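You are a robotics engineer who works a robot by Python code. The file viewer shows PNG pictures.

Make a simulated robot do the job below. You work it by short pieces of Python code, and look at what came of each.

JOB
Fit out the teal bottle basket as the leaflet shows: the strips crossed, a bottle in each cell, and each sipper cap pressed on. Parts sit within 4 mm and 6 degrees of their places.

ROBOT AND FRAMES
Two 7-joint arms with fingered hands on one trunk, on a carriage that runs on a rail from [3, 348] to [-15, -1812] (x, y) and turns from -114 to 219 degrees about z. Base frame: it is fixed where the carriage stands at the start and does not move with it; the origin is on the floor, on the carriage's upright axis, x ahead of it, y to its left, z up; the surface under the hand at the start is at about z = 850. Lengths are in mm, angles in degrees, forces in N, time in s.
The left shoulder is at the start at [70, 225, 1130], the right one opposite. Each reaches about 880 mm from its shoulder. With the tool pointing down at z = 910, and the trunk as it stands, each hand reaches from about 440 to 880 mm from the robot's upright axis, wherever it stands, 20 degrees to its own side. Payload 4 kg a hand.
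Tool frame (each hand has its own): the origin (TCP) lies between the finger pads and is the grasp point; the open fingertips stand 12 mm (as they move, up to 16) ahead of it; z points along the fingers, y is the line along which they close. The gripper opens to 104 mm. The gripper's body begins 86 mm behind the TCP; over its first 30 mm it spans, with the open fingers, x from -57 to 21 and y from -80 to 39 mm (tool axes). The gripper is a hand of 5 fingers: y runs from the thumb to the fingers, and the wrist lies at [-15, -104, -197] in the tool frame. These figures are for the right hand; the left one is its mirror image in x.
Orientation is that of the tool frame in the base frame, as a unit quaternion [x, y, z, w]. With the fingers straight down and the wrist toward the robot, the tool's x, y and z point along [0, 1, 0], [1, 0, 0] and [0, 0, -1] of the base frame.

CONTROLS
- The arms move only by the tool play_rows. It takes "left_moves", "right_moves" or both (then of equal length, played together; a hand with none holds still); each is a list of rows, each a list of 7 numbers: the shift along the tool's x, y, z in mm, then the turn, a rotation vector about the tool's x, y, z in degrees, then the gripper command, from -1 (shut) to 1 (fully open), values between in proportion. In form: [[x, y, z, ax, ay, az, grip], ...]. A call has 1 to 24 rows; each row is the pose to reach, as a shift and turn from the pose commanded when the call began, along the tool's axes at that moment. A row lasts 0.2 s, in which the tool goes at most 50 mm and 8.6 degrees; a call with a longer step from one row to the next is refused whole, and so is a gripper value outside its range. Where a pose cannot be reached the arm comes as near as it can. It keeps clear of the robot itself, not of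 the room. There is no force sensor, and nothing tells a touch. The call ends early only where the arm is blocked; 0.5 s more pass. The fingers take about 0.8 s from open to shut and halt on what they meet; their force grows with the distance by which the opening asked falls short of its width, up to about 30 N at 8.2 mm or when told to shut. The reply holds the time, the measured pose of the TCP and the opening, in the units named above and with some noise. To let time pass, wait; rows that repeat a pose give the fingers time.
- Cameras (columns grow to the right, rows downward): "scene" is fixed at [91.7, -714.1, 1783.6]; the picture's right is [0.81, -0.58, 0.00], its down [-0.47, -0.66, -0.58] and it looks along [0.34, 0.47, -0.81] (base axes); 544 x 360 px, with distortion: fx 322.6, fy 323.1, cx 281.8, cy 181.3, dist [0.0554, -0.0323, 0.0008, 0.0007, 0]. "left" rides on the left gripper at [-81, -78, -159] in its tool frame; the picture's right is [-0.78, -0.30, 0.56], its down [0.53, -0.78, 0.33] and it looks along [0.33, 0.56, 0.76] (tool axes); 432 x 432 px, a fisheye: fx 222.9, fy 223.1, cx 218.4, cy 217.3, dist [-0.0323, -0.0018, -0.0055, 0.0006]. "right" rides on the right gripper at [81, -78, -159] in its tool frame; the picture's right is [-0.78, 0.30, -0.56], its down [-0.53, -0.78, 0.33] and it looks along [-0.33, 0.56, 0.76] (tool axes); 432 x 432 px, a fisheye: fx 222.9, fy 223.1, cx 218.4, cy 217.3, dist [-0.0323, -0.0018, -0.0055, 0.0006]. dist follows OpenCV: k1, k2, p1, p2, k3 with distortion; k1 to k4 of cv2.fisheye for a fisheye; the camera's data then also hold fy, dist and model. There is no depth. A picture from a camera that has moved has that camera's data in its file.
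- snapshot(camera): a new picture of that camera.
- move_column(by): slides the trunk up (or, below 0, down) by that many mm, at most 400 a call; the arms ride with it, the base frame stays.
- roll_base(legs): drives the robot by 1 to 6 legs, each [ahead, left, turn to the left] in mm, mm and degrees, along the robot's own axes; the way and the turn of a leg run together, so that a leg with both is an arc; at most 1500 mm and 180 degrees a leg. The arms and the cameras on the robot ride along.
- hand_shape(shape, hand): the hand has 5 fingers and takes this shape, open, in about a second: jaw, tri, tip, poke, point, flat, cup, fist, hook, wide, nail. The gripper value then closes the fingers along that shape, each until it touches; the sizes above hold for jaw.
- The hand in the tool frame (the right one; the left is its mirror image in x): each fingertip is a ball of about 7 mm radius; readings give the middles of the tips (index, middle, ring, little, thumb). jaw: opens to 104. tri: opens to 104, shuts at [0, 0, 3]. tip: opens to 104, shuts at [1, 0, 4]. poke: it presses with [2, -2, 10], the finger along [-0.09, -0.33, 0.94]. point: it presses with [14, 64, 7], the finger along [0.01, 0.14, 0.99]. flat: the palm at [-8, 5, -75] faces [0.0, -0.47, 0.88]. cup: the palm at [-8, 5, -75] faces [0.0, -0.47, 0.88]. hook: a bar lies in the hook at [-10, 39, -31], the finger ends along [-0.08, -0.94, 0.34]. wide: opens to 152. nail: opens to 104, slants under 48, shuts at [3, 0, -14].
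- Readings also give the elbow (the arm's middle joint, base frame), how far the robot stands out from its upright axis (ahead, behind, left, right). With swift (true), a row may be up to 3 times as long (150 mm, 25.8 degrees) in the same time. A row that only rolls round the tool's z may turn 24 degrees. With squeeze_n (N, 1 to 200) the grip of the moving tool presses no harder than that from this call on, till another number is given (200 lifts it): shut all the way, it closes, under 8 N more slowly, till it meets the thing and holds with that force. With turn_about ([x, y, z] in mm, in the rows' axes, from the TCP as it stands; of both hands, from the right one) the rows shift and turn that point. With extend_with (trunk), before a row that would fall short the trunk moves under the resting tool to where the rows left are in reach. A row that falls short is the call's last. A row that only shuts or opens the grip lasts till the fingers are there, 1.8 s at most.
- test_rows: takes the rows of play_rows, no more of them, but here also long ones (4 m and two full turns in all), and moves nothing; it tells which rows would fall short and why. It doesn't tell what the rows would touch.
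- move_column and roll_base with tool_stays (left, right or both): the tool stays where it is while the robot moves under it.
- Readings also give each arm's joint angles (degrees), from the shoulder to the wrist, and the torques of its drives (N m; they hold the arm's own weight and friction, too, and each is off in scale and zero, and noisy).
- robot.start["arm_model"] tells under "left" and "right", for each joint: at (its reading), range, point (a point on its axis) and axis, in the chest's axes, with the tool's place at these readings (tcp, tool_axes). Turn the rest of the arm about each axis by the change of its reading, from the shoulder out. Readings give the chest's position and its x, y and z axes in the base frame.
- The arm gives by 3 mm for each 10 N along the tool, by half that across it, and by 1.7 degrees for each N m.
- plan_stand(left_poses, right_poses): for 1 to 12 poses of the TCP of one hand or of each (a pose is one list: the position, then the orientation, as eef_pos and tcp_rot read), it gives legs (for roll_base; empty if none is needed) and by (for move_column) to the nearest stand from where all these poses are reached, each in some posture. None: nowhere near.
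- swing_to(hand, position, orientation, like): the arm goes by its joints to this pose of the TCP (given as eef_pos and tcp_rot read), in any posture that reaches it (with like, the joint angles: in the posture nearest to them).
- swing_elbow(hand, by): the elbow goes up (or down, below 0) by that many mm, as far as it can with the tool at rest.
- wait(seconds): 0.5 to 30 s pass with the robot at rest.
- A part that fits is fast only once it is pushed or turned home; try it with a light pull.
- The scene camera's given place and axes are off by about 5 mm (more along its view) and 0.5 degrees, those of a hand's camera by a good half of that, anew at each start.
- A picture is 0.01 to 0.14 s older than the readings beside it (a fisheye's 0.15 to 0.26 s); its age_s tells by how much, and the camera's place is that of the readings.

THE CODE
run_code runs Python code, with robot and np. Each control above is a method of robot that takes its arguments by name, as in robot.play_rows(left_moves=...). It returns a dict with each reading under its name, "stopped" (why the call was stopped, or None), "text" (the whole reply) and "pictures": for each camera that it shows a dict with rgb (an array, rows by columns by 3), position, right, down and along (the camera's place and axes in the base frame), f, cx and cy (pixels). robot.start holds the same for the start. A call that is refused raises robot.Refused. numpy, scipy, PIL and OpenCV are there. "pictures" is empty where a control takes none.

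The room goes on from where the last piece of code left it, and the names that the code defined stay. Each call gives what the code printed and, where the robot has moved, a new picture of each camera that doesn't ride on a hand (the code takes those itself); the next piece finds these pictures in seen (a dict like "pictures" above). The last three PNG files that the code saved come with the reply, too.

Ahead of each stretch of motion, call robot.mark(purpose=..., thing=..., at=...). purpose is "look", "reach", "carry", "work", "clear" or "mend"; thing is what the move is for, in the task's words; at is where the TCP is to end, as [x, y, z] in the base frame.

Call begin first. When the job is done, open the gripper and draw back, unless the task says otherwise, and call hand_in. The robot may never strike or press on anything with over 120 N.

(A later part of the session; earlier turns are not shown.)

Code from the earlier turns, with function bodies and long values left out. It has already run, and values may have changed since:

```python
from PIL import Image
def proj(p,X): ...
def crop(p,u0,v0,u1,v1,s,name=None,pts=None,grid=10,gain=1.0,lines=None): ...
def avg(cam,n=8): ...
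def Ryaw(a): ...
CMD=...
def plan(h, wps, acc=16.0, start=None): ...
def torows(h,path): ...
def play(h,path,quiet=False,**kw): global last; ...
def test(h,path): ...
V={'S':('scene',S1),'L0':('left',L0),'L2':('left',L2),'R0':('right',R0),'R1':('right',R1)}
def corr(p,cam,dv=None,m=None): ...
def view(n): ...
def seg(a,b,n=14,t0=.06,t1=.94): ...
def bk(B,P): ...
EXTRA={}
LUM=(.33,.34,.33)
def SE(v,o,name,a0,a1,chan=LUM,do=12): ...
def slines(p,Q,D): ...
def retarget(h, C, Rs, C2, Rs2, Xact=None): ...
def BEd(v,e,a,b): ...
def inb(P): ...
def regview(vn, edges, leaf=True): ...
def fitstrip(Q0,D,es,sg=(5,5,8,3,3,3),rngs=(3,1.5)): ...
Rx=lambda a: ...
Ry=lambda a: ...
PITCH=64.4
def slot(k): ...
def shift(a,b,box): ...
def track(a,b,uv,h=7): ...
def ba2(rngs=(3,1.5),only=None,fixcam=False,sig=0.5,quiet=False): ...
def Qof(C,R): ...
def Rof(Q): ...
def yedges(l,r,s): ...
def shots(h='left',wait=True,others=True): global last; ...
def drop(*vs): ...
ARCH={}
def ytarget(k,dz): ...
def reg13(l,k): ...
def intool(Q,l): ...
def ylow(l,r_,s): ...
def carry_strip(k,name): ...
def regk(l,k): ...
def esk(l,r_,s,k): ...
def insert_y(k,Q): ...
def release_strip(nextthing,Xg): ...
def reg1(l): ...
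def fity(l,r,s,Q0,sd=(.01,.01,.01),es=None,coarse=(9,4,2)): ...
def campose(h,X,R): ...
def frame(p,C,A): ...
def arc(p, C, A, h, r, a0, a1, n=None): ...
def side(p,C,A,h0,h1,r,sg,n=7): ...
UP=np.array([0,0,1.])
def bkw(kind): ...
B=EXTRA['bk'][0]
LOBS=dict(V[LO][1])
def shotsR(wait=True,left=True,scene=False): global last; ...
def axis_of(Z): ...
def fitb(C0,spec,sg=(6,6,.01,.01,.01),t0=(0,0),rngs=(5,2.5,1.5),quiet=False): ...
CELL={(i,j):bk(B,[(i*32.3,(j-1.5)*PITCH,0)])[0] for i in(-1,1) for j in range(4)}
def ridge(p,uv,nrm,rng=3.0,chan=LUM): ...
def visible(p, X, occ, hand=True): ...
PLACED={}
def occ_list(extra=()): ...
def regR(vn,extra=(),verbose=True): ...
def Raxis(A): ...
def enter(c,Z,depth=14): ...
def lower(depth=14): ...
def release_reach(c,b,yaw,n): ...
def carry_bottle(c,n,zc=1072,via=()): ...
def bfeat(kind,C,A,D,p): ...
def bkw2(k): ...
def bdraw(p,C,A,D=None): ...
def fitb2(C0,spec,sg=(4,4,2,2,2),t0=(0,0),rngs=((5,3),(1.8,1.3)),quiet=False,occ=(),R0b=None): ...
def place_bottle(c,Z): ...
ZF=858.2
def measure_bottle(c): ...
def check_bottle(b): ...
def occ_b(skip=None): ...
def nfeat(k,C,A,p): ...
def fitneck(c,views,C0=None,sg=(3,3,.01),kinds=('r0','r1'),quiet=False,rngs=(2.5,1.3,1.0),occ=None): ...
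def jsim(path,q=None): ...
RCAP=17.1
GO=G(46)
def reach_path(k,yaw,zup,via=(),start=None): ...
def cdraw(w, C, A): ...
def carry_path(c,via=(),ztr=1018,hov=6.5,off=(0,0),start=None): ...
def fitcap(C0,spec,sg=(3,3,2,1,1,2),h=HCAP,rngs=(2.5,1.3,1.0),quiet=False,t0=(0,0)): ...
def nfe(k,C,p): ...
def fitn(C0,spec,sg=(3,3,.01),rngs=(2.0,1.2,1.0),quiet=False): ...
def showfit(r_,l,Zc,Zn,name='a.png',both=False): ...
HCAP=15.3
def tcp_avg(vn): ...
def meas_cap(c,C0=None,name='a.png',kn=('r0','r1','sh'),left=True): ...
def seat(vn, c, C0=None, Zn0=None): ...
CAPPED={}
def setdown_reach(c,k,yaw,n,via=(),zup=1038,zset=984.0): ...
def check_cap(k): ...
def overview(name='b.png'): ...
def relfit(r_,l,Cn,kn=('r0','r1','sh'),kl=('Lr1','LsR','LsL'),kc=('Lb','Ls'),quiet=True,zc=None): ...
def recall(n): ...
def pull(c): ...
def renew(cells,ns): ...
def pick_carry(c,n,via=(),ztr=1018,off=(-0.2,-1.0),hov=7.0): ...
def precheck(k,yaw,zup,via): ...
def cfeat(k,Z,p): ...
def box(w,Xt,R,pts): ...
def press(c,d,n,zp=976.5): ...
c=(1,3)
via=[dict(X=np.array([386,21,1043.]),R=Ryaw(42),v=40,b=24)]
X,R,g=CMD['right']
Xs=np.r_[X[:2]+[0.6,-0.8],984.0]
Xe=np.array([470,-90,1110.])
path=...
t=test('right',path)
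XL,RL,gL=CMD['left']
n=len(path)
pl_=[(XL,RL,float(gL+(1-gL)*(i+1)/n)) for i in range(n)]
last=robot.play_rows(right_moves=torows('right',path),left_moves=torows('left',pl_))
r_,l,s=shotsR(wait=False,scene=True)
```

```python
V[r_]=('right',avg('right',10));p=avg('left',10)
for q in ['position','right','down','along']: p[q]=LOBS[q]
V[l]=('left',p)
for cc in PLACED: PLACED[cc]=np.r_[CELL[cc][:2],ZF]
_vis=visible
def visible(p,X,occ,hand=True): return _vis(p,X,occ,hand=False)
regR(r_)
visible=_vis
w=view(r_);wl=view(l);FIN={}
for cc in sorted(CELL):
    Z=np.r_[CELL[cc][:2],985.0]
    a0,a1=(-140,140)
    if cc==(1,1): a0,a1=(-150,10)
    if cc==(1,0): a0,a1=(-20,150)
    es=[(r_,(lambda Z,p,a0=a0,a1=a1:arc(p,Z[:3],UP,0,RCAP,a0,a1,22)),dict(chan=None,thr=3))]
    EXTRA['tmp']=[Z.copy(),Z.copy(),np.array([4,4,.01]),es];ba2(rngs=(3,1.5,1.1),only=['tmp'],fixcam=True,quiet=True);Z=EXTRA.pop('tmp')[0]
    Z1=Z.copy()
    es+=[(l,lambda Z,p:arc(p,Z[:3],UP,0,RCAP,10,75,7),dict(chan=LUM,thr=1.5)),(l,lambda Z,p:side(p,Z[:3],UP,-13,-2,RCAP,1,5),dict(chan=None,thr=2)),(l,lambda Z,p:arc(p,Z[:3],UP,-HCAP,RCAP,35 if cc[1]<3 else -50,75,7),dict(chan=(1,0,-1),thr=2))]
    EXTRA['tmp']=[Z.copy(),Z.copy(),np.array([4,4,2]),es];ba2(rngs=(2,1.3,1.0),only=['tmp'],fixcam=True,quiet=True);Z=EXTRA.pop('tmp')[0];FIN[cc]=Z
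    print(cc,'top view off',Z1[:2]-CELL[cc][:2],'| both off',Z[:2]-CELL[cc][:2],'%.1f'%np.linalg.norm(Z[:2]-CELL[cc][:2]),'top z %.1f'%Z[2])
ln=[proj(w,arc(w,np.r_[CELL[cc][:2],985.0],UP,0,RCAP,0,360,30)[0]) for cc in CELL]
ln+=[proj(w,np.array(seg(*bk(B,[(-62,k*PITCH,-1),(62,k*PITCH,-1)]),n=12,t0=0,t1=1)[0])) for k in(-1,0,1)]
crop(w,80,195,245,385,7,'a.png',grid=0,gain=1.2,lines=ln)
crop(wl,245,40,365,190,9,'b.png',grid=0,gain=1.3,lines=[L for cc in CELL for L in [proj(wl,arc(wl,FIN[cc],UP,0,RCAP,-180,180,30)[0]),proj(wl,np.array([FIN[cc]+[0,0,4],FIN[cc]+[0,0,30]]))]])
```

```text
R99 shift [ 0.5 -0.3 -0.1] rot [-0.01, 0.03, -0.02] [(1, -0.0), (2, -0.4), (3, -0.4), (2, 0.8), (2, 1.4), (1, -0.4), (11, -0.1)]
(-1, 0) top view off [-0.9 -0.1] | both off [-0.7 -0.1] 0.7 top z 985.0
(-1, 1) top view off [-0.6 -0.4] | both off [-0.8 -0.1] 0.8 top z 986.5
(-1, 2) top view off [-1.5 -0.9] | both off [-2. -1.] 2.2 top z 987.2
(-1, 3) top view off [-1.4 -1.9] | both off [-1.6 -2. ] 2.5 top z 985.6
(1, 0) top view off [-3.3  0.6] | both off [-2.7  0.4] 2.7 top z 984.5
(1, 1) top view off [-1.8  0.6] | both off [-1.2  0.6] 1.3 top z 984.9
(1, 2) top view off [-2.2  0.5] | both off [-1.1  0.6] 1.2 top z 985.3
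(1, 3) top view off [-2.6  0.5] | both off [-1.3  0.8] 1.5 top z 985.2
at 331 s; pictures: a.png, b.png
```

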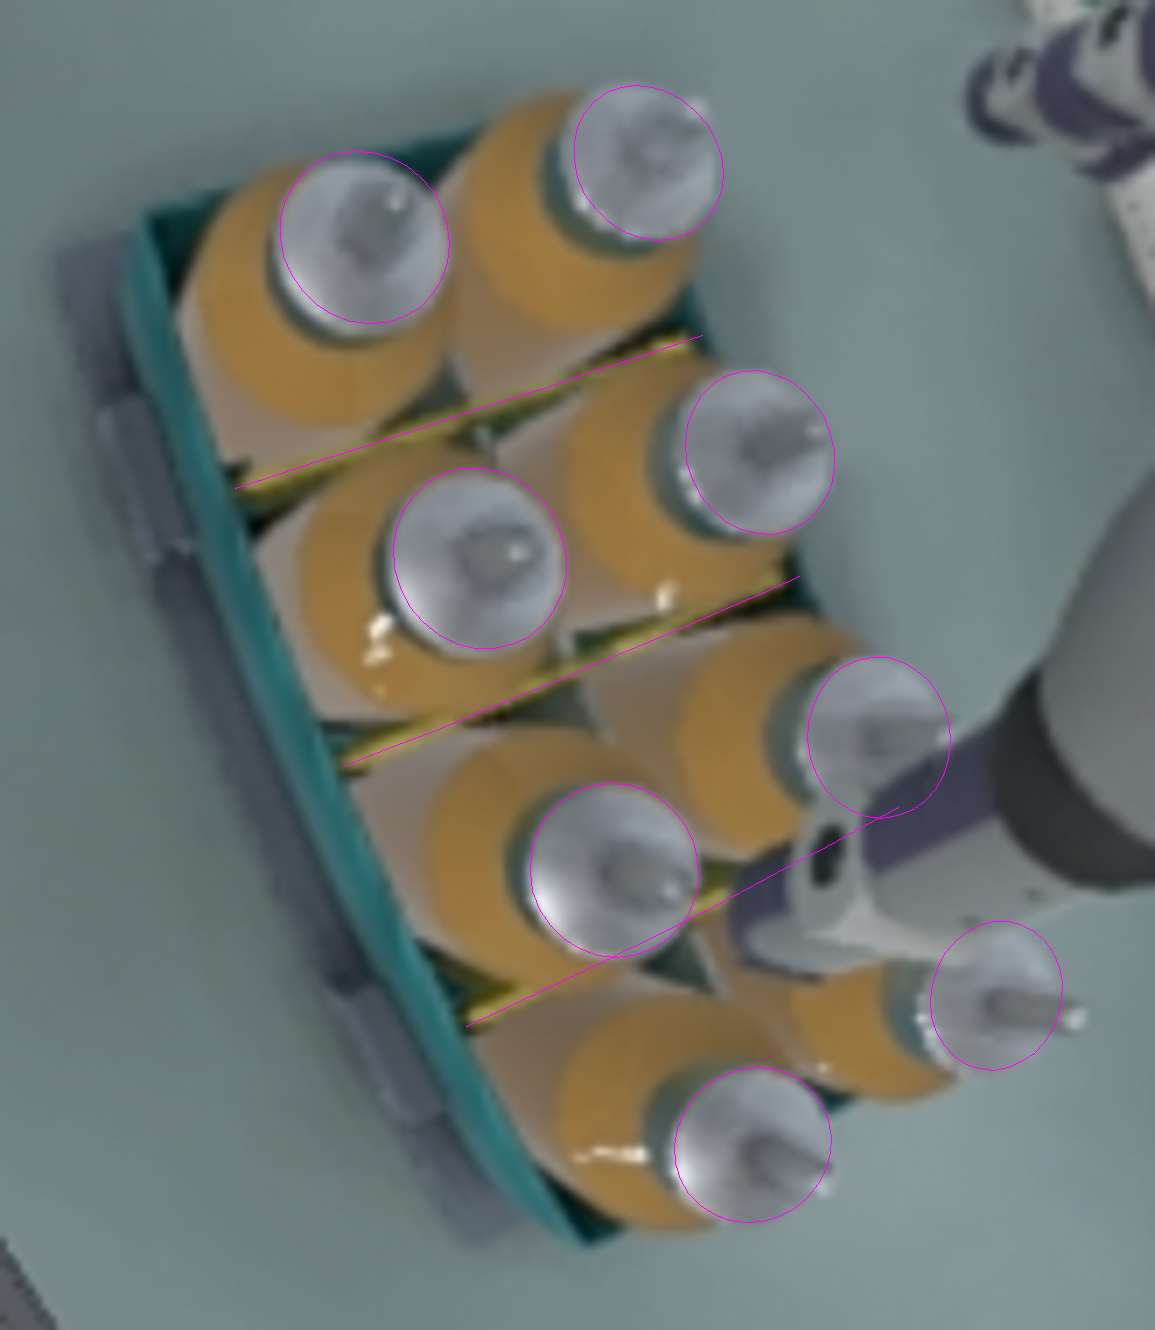

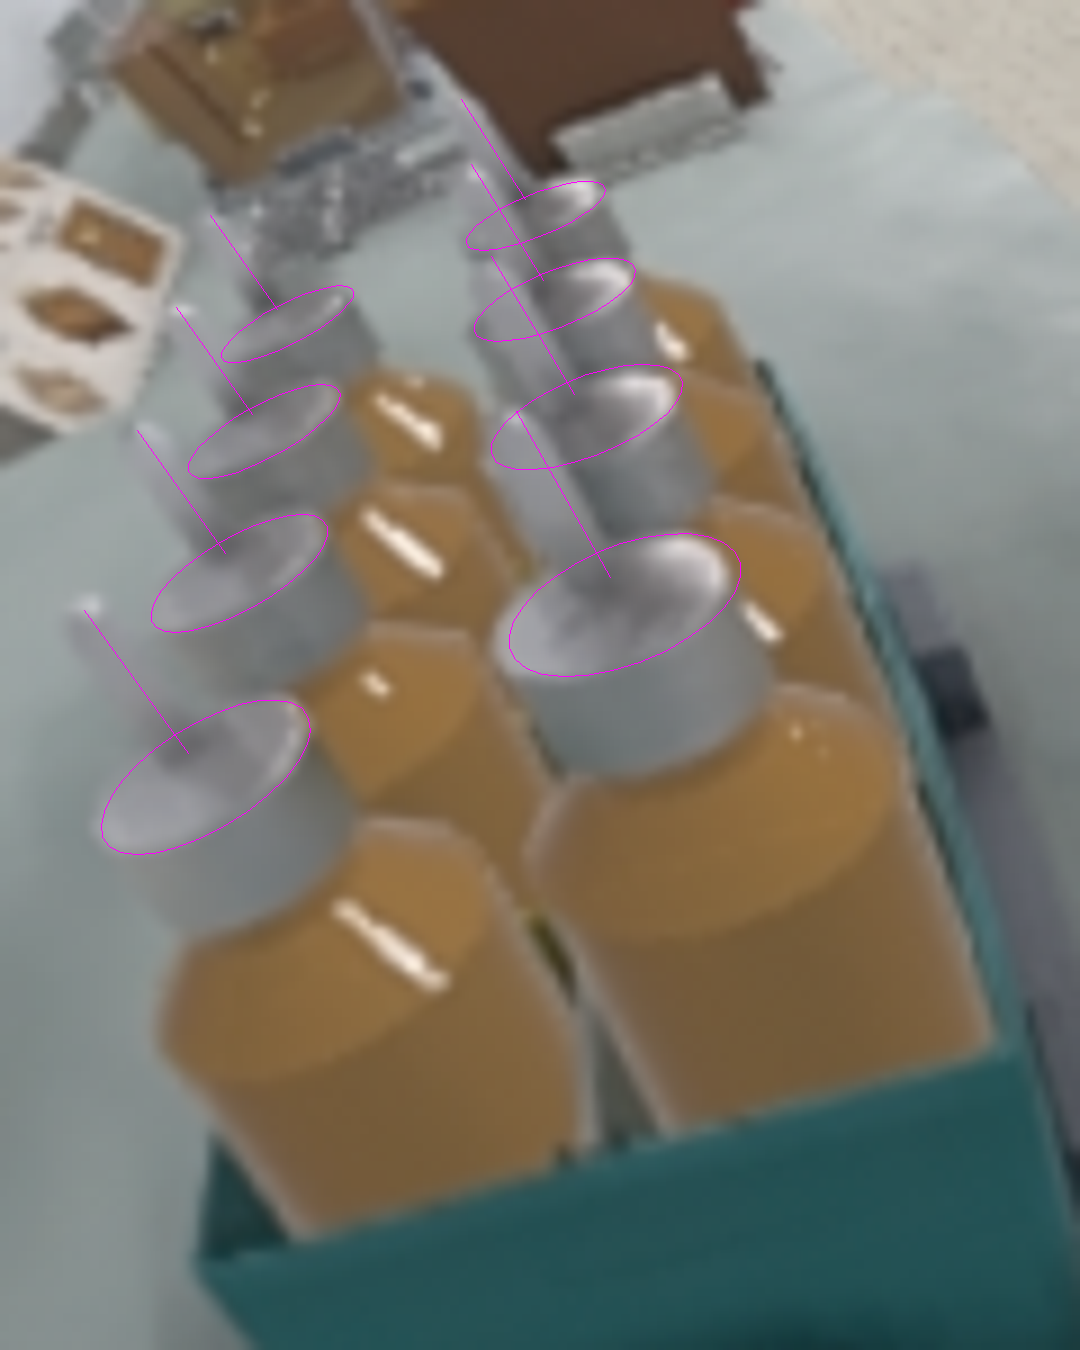

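```python
print([n for n in ARCH if n[0]=='R' and int(n[1:])>=85])
W=Image.new('RGB',(1600,800))
for i,(n,cc) in enumerate([('R87',(-1,0)),('R87',(-1,1)),('R87',(-1,2)),('R91',(-1,2)),('R91',(-1,3)),('R95',(-1,3)),('R87',(1,1)),('R87',(1,0))]):
    w=corr(ARCH[n][1],'right');u,v=proj(w,np.r_[CELL[cc][:2],975.])[0].astype(int)
    W.paste(crop(w,u-33,v-33,u+33,v+33,6,grid=0,gain=1.2),(400*(i%4),400*(i//4)))
W.save('a.png')
a=robot.snapshot(camera='left');p1=avg('left',6);d=np.abs(p1['rgb'].astype(float)-V[l][1]['rgb']).mean(2)[40:220,245:380]
print(a['clock'] if 'clock' in a else a['text'][:200],'diff mean %.2f max %.1f'%(d.mean(),d.max()))
b=robot.snapshot(camera='scene');print(b['text'][:700])
crop(avg('scene',4),150,0,544,300,4,'b.png',grid=0)
```

```text
['R85', 'R86', 'R87', 'R88', 'R89', 'R90', 'R91', 'R92', 'R93', 'R94', 'R95', 'R96', 'R97', 'R98']
taken diff mean 4.06 max 12.0
taken
at 334 s; pictures: a.png, b.png
```

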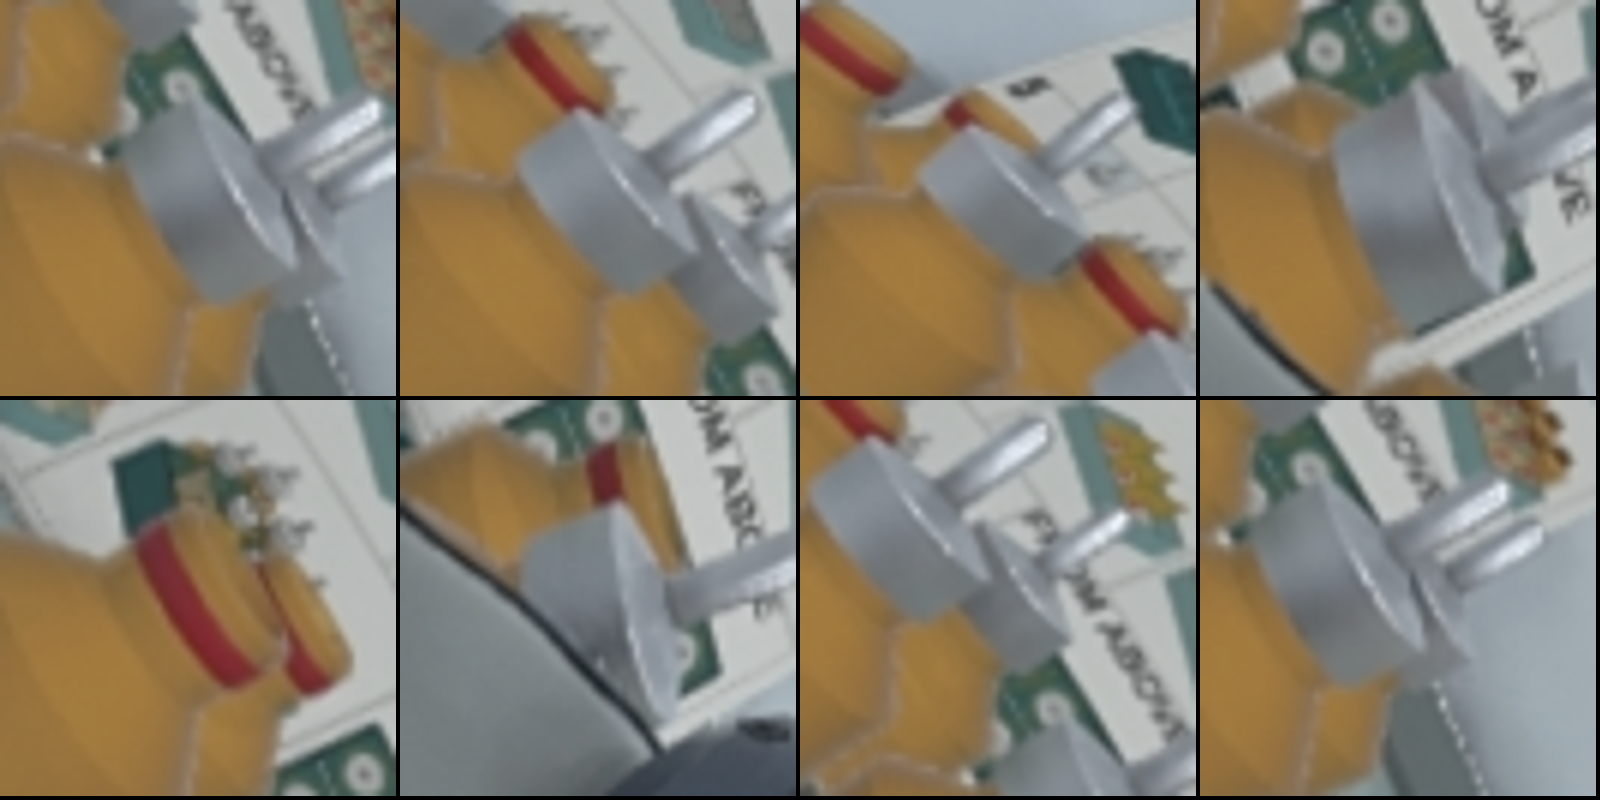

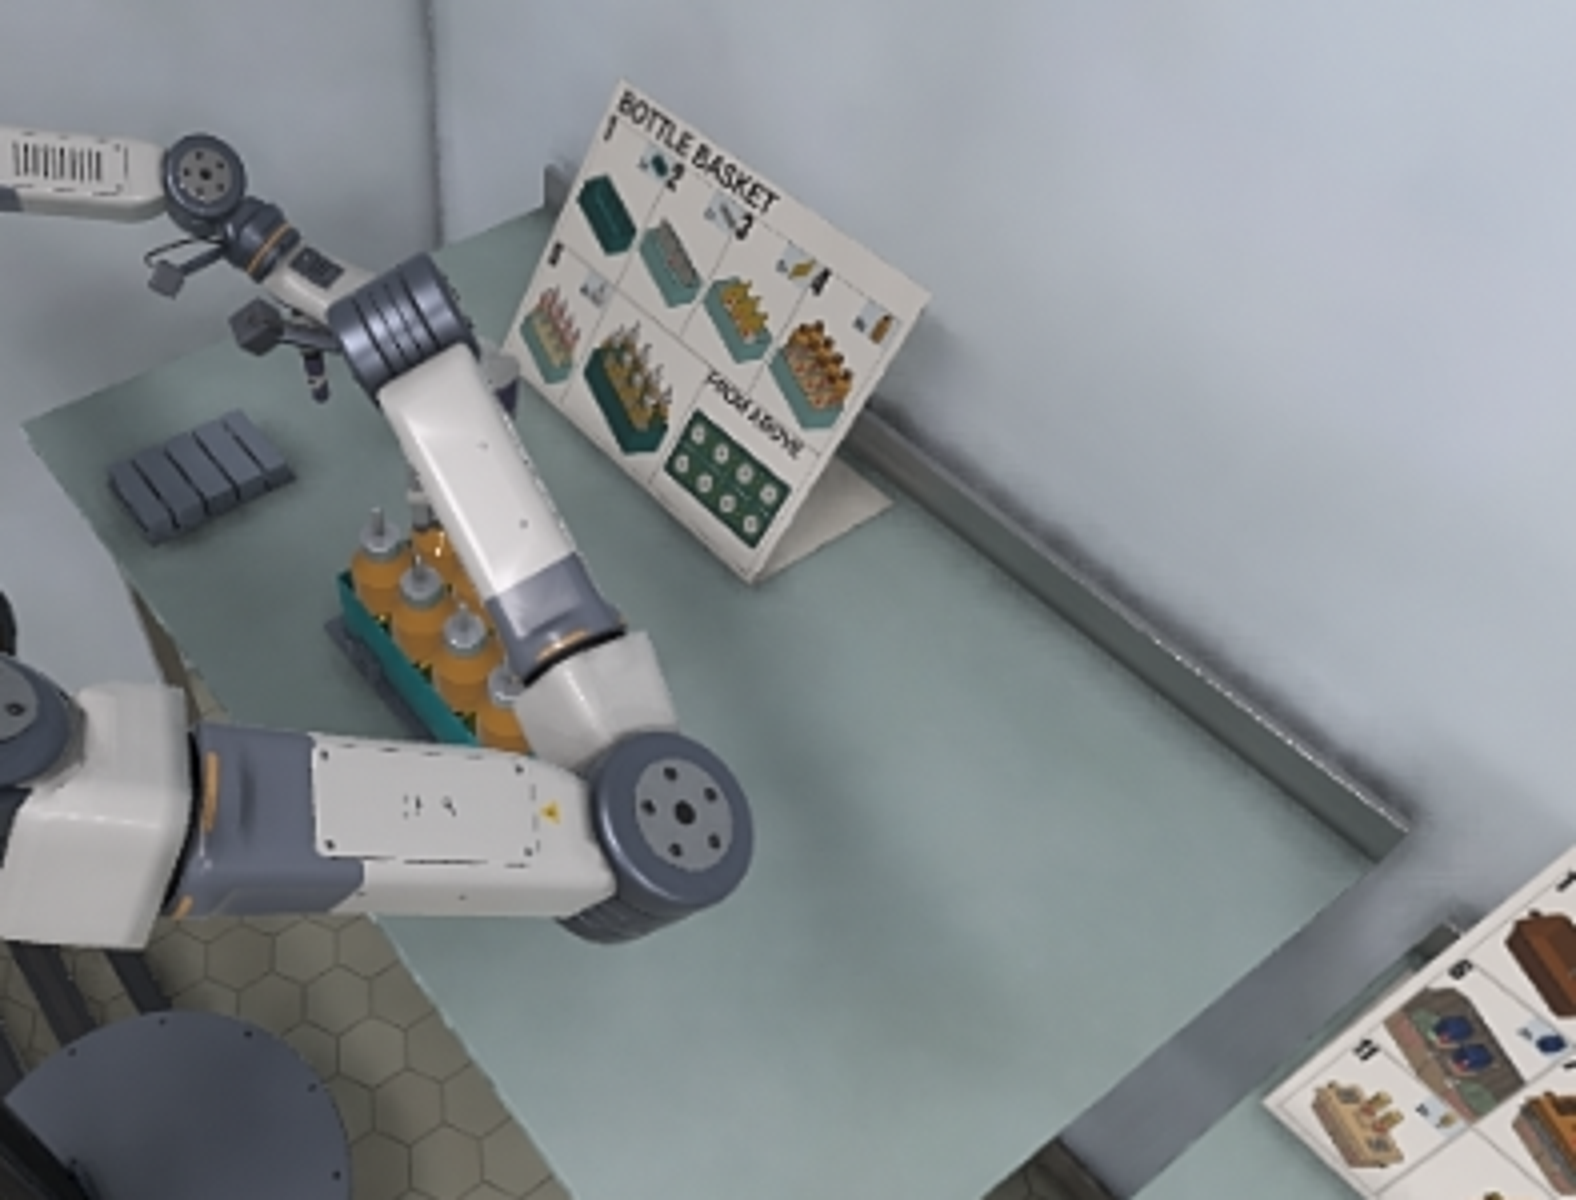

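```python
def nd(a,b):
    a=a.astype(float);b=b.astype(float)
    for k in range(3): b[...,k]*=a[...,k].mean()/b[...,k].mean()
    return np.abs(a-b).mean(2)
p2=avg('left',8);q2=avg('right',8)
dl=nd(V[l][1]['rgb'],p2['rgb']);dr=nd(V[r_][1]['rgb'],q2['rgb'])
W=Image.new('RGB',(1728,864))
W.paste(Image.fromarray(np.clip(dl*20,0,255).astype(np.uint8)).resize((864,864)),(0,0));W.paste(Image.fromarray(np.clip(dr*20,0,255).astype(np.uint8)).resize((864,864)),(864,0));W.save('a.png')
print(dl[40:220,245:380].max(),dr[200:380,85:240].max())
r=robot.wait(seconds=0.5);print(r['text'])
```

```text
9.504979863204861 4.407182229264166
clock: 339.5
left_eef_pos: [539.8, 149.3, 975.9]
left_tcp_rot: [0.959, 0.24, 0.036, 0.143]
left_finger_gap: 97.8
left_shape: tri
left_fingertips: [[-8.3, 56.7, 2.9], [7.3, 57.6, 3.4], [24.8, -6.8, -54.9], [36.2, -7.3, -62.0], [0.0, -60.8, 1.6]]
left_joint angles: [41.2, 62.7, -58.2, 91.5, 117.0, -41.0, -64.1]
left_joint torques: [13.76, 9.29, 6.81, 2.35, 0.68, 0.48, 0.08]
left_elbow: [188.2, 411.0, 1207.6]
right_eef_pos: [469.6, -90.9, 1109.9]
right_tcp_rot: [0.408, 0.913, -0.001, -0.001]
right_finger_gap: 97.5
right_shape: tri
right_fingertips: [[8.6, 54.8, 4.5], [-8.2, 59.1, 3.9], [-25.3, -6.7, -53.8], [-37.4, -7.1, -61.6], [-0.3, -58.4, 1.3]]
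right_joint angles: [60.8, 25.0, -62.9, 118.6, 48.1, -84.7, 37.8]
right_joint torques: [10.37, -1.14, 5.61, 2.54, -0.46, 0.56, 0.04]
right_elbow: [350.9, -463.9, 1186.7]
trunk travel left (down, up): [-826.0, 114.0]
robot x, y, heading: [-3.8, -108.6, -0.2]
stands out: [595.0, 228.0, 680.0, 1923.0]
chest position: [-0.6, -110.8, 1331.9]
chest axes: [[1.0, 0.0016, 0.0], [-0.0016, 1.0, 0.0], [0.0, 0.0, 1.0]]
at 340 s; pictures: scene, a.png
```

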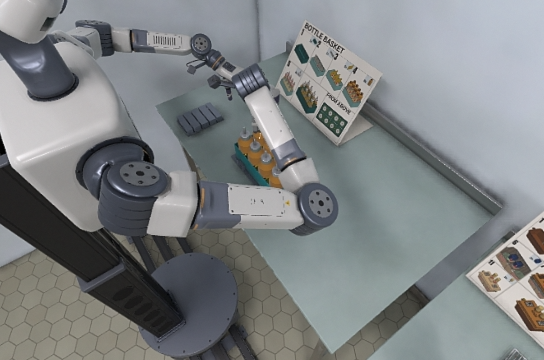

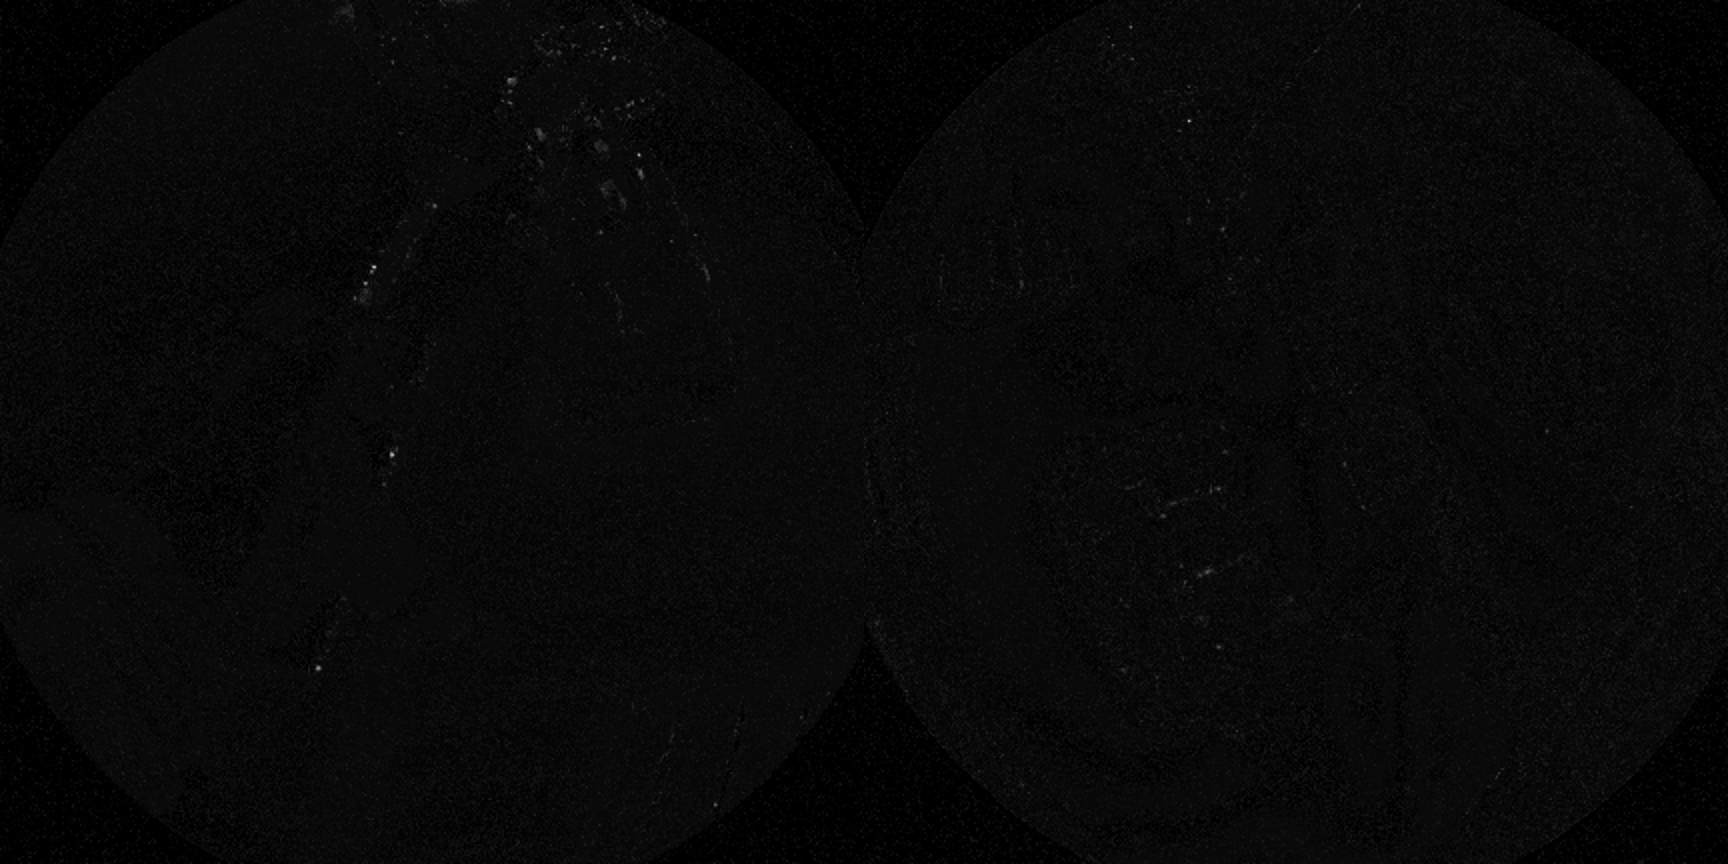

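Request:
hand_in()

```text
Handed in.
```

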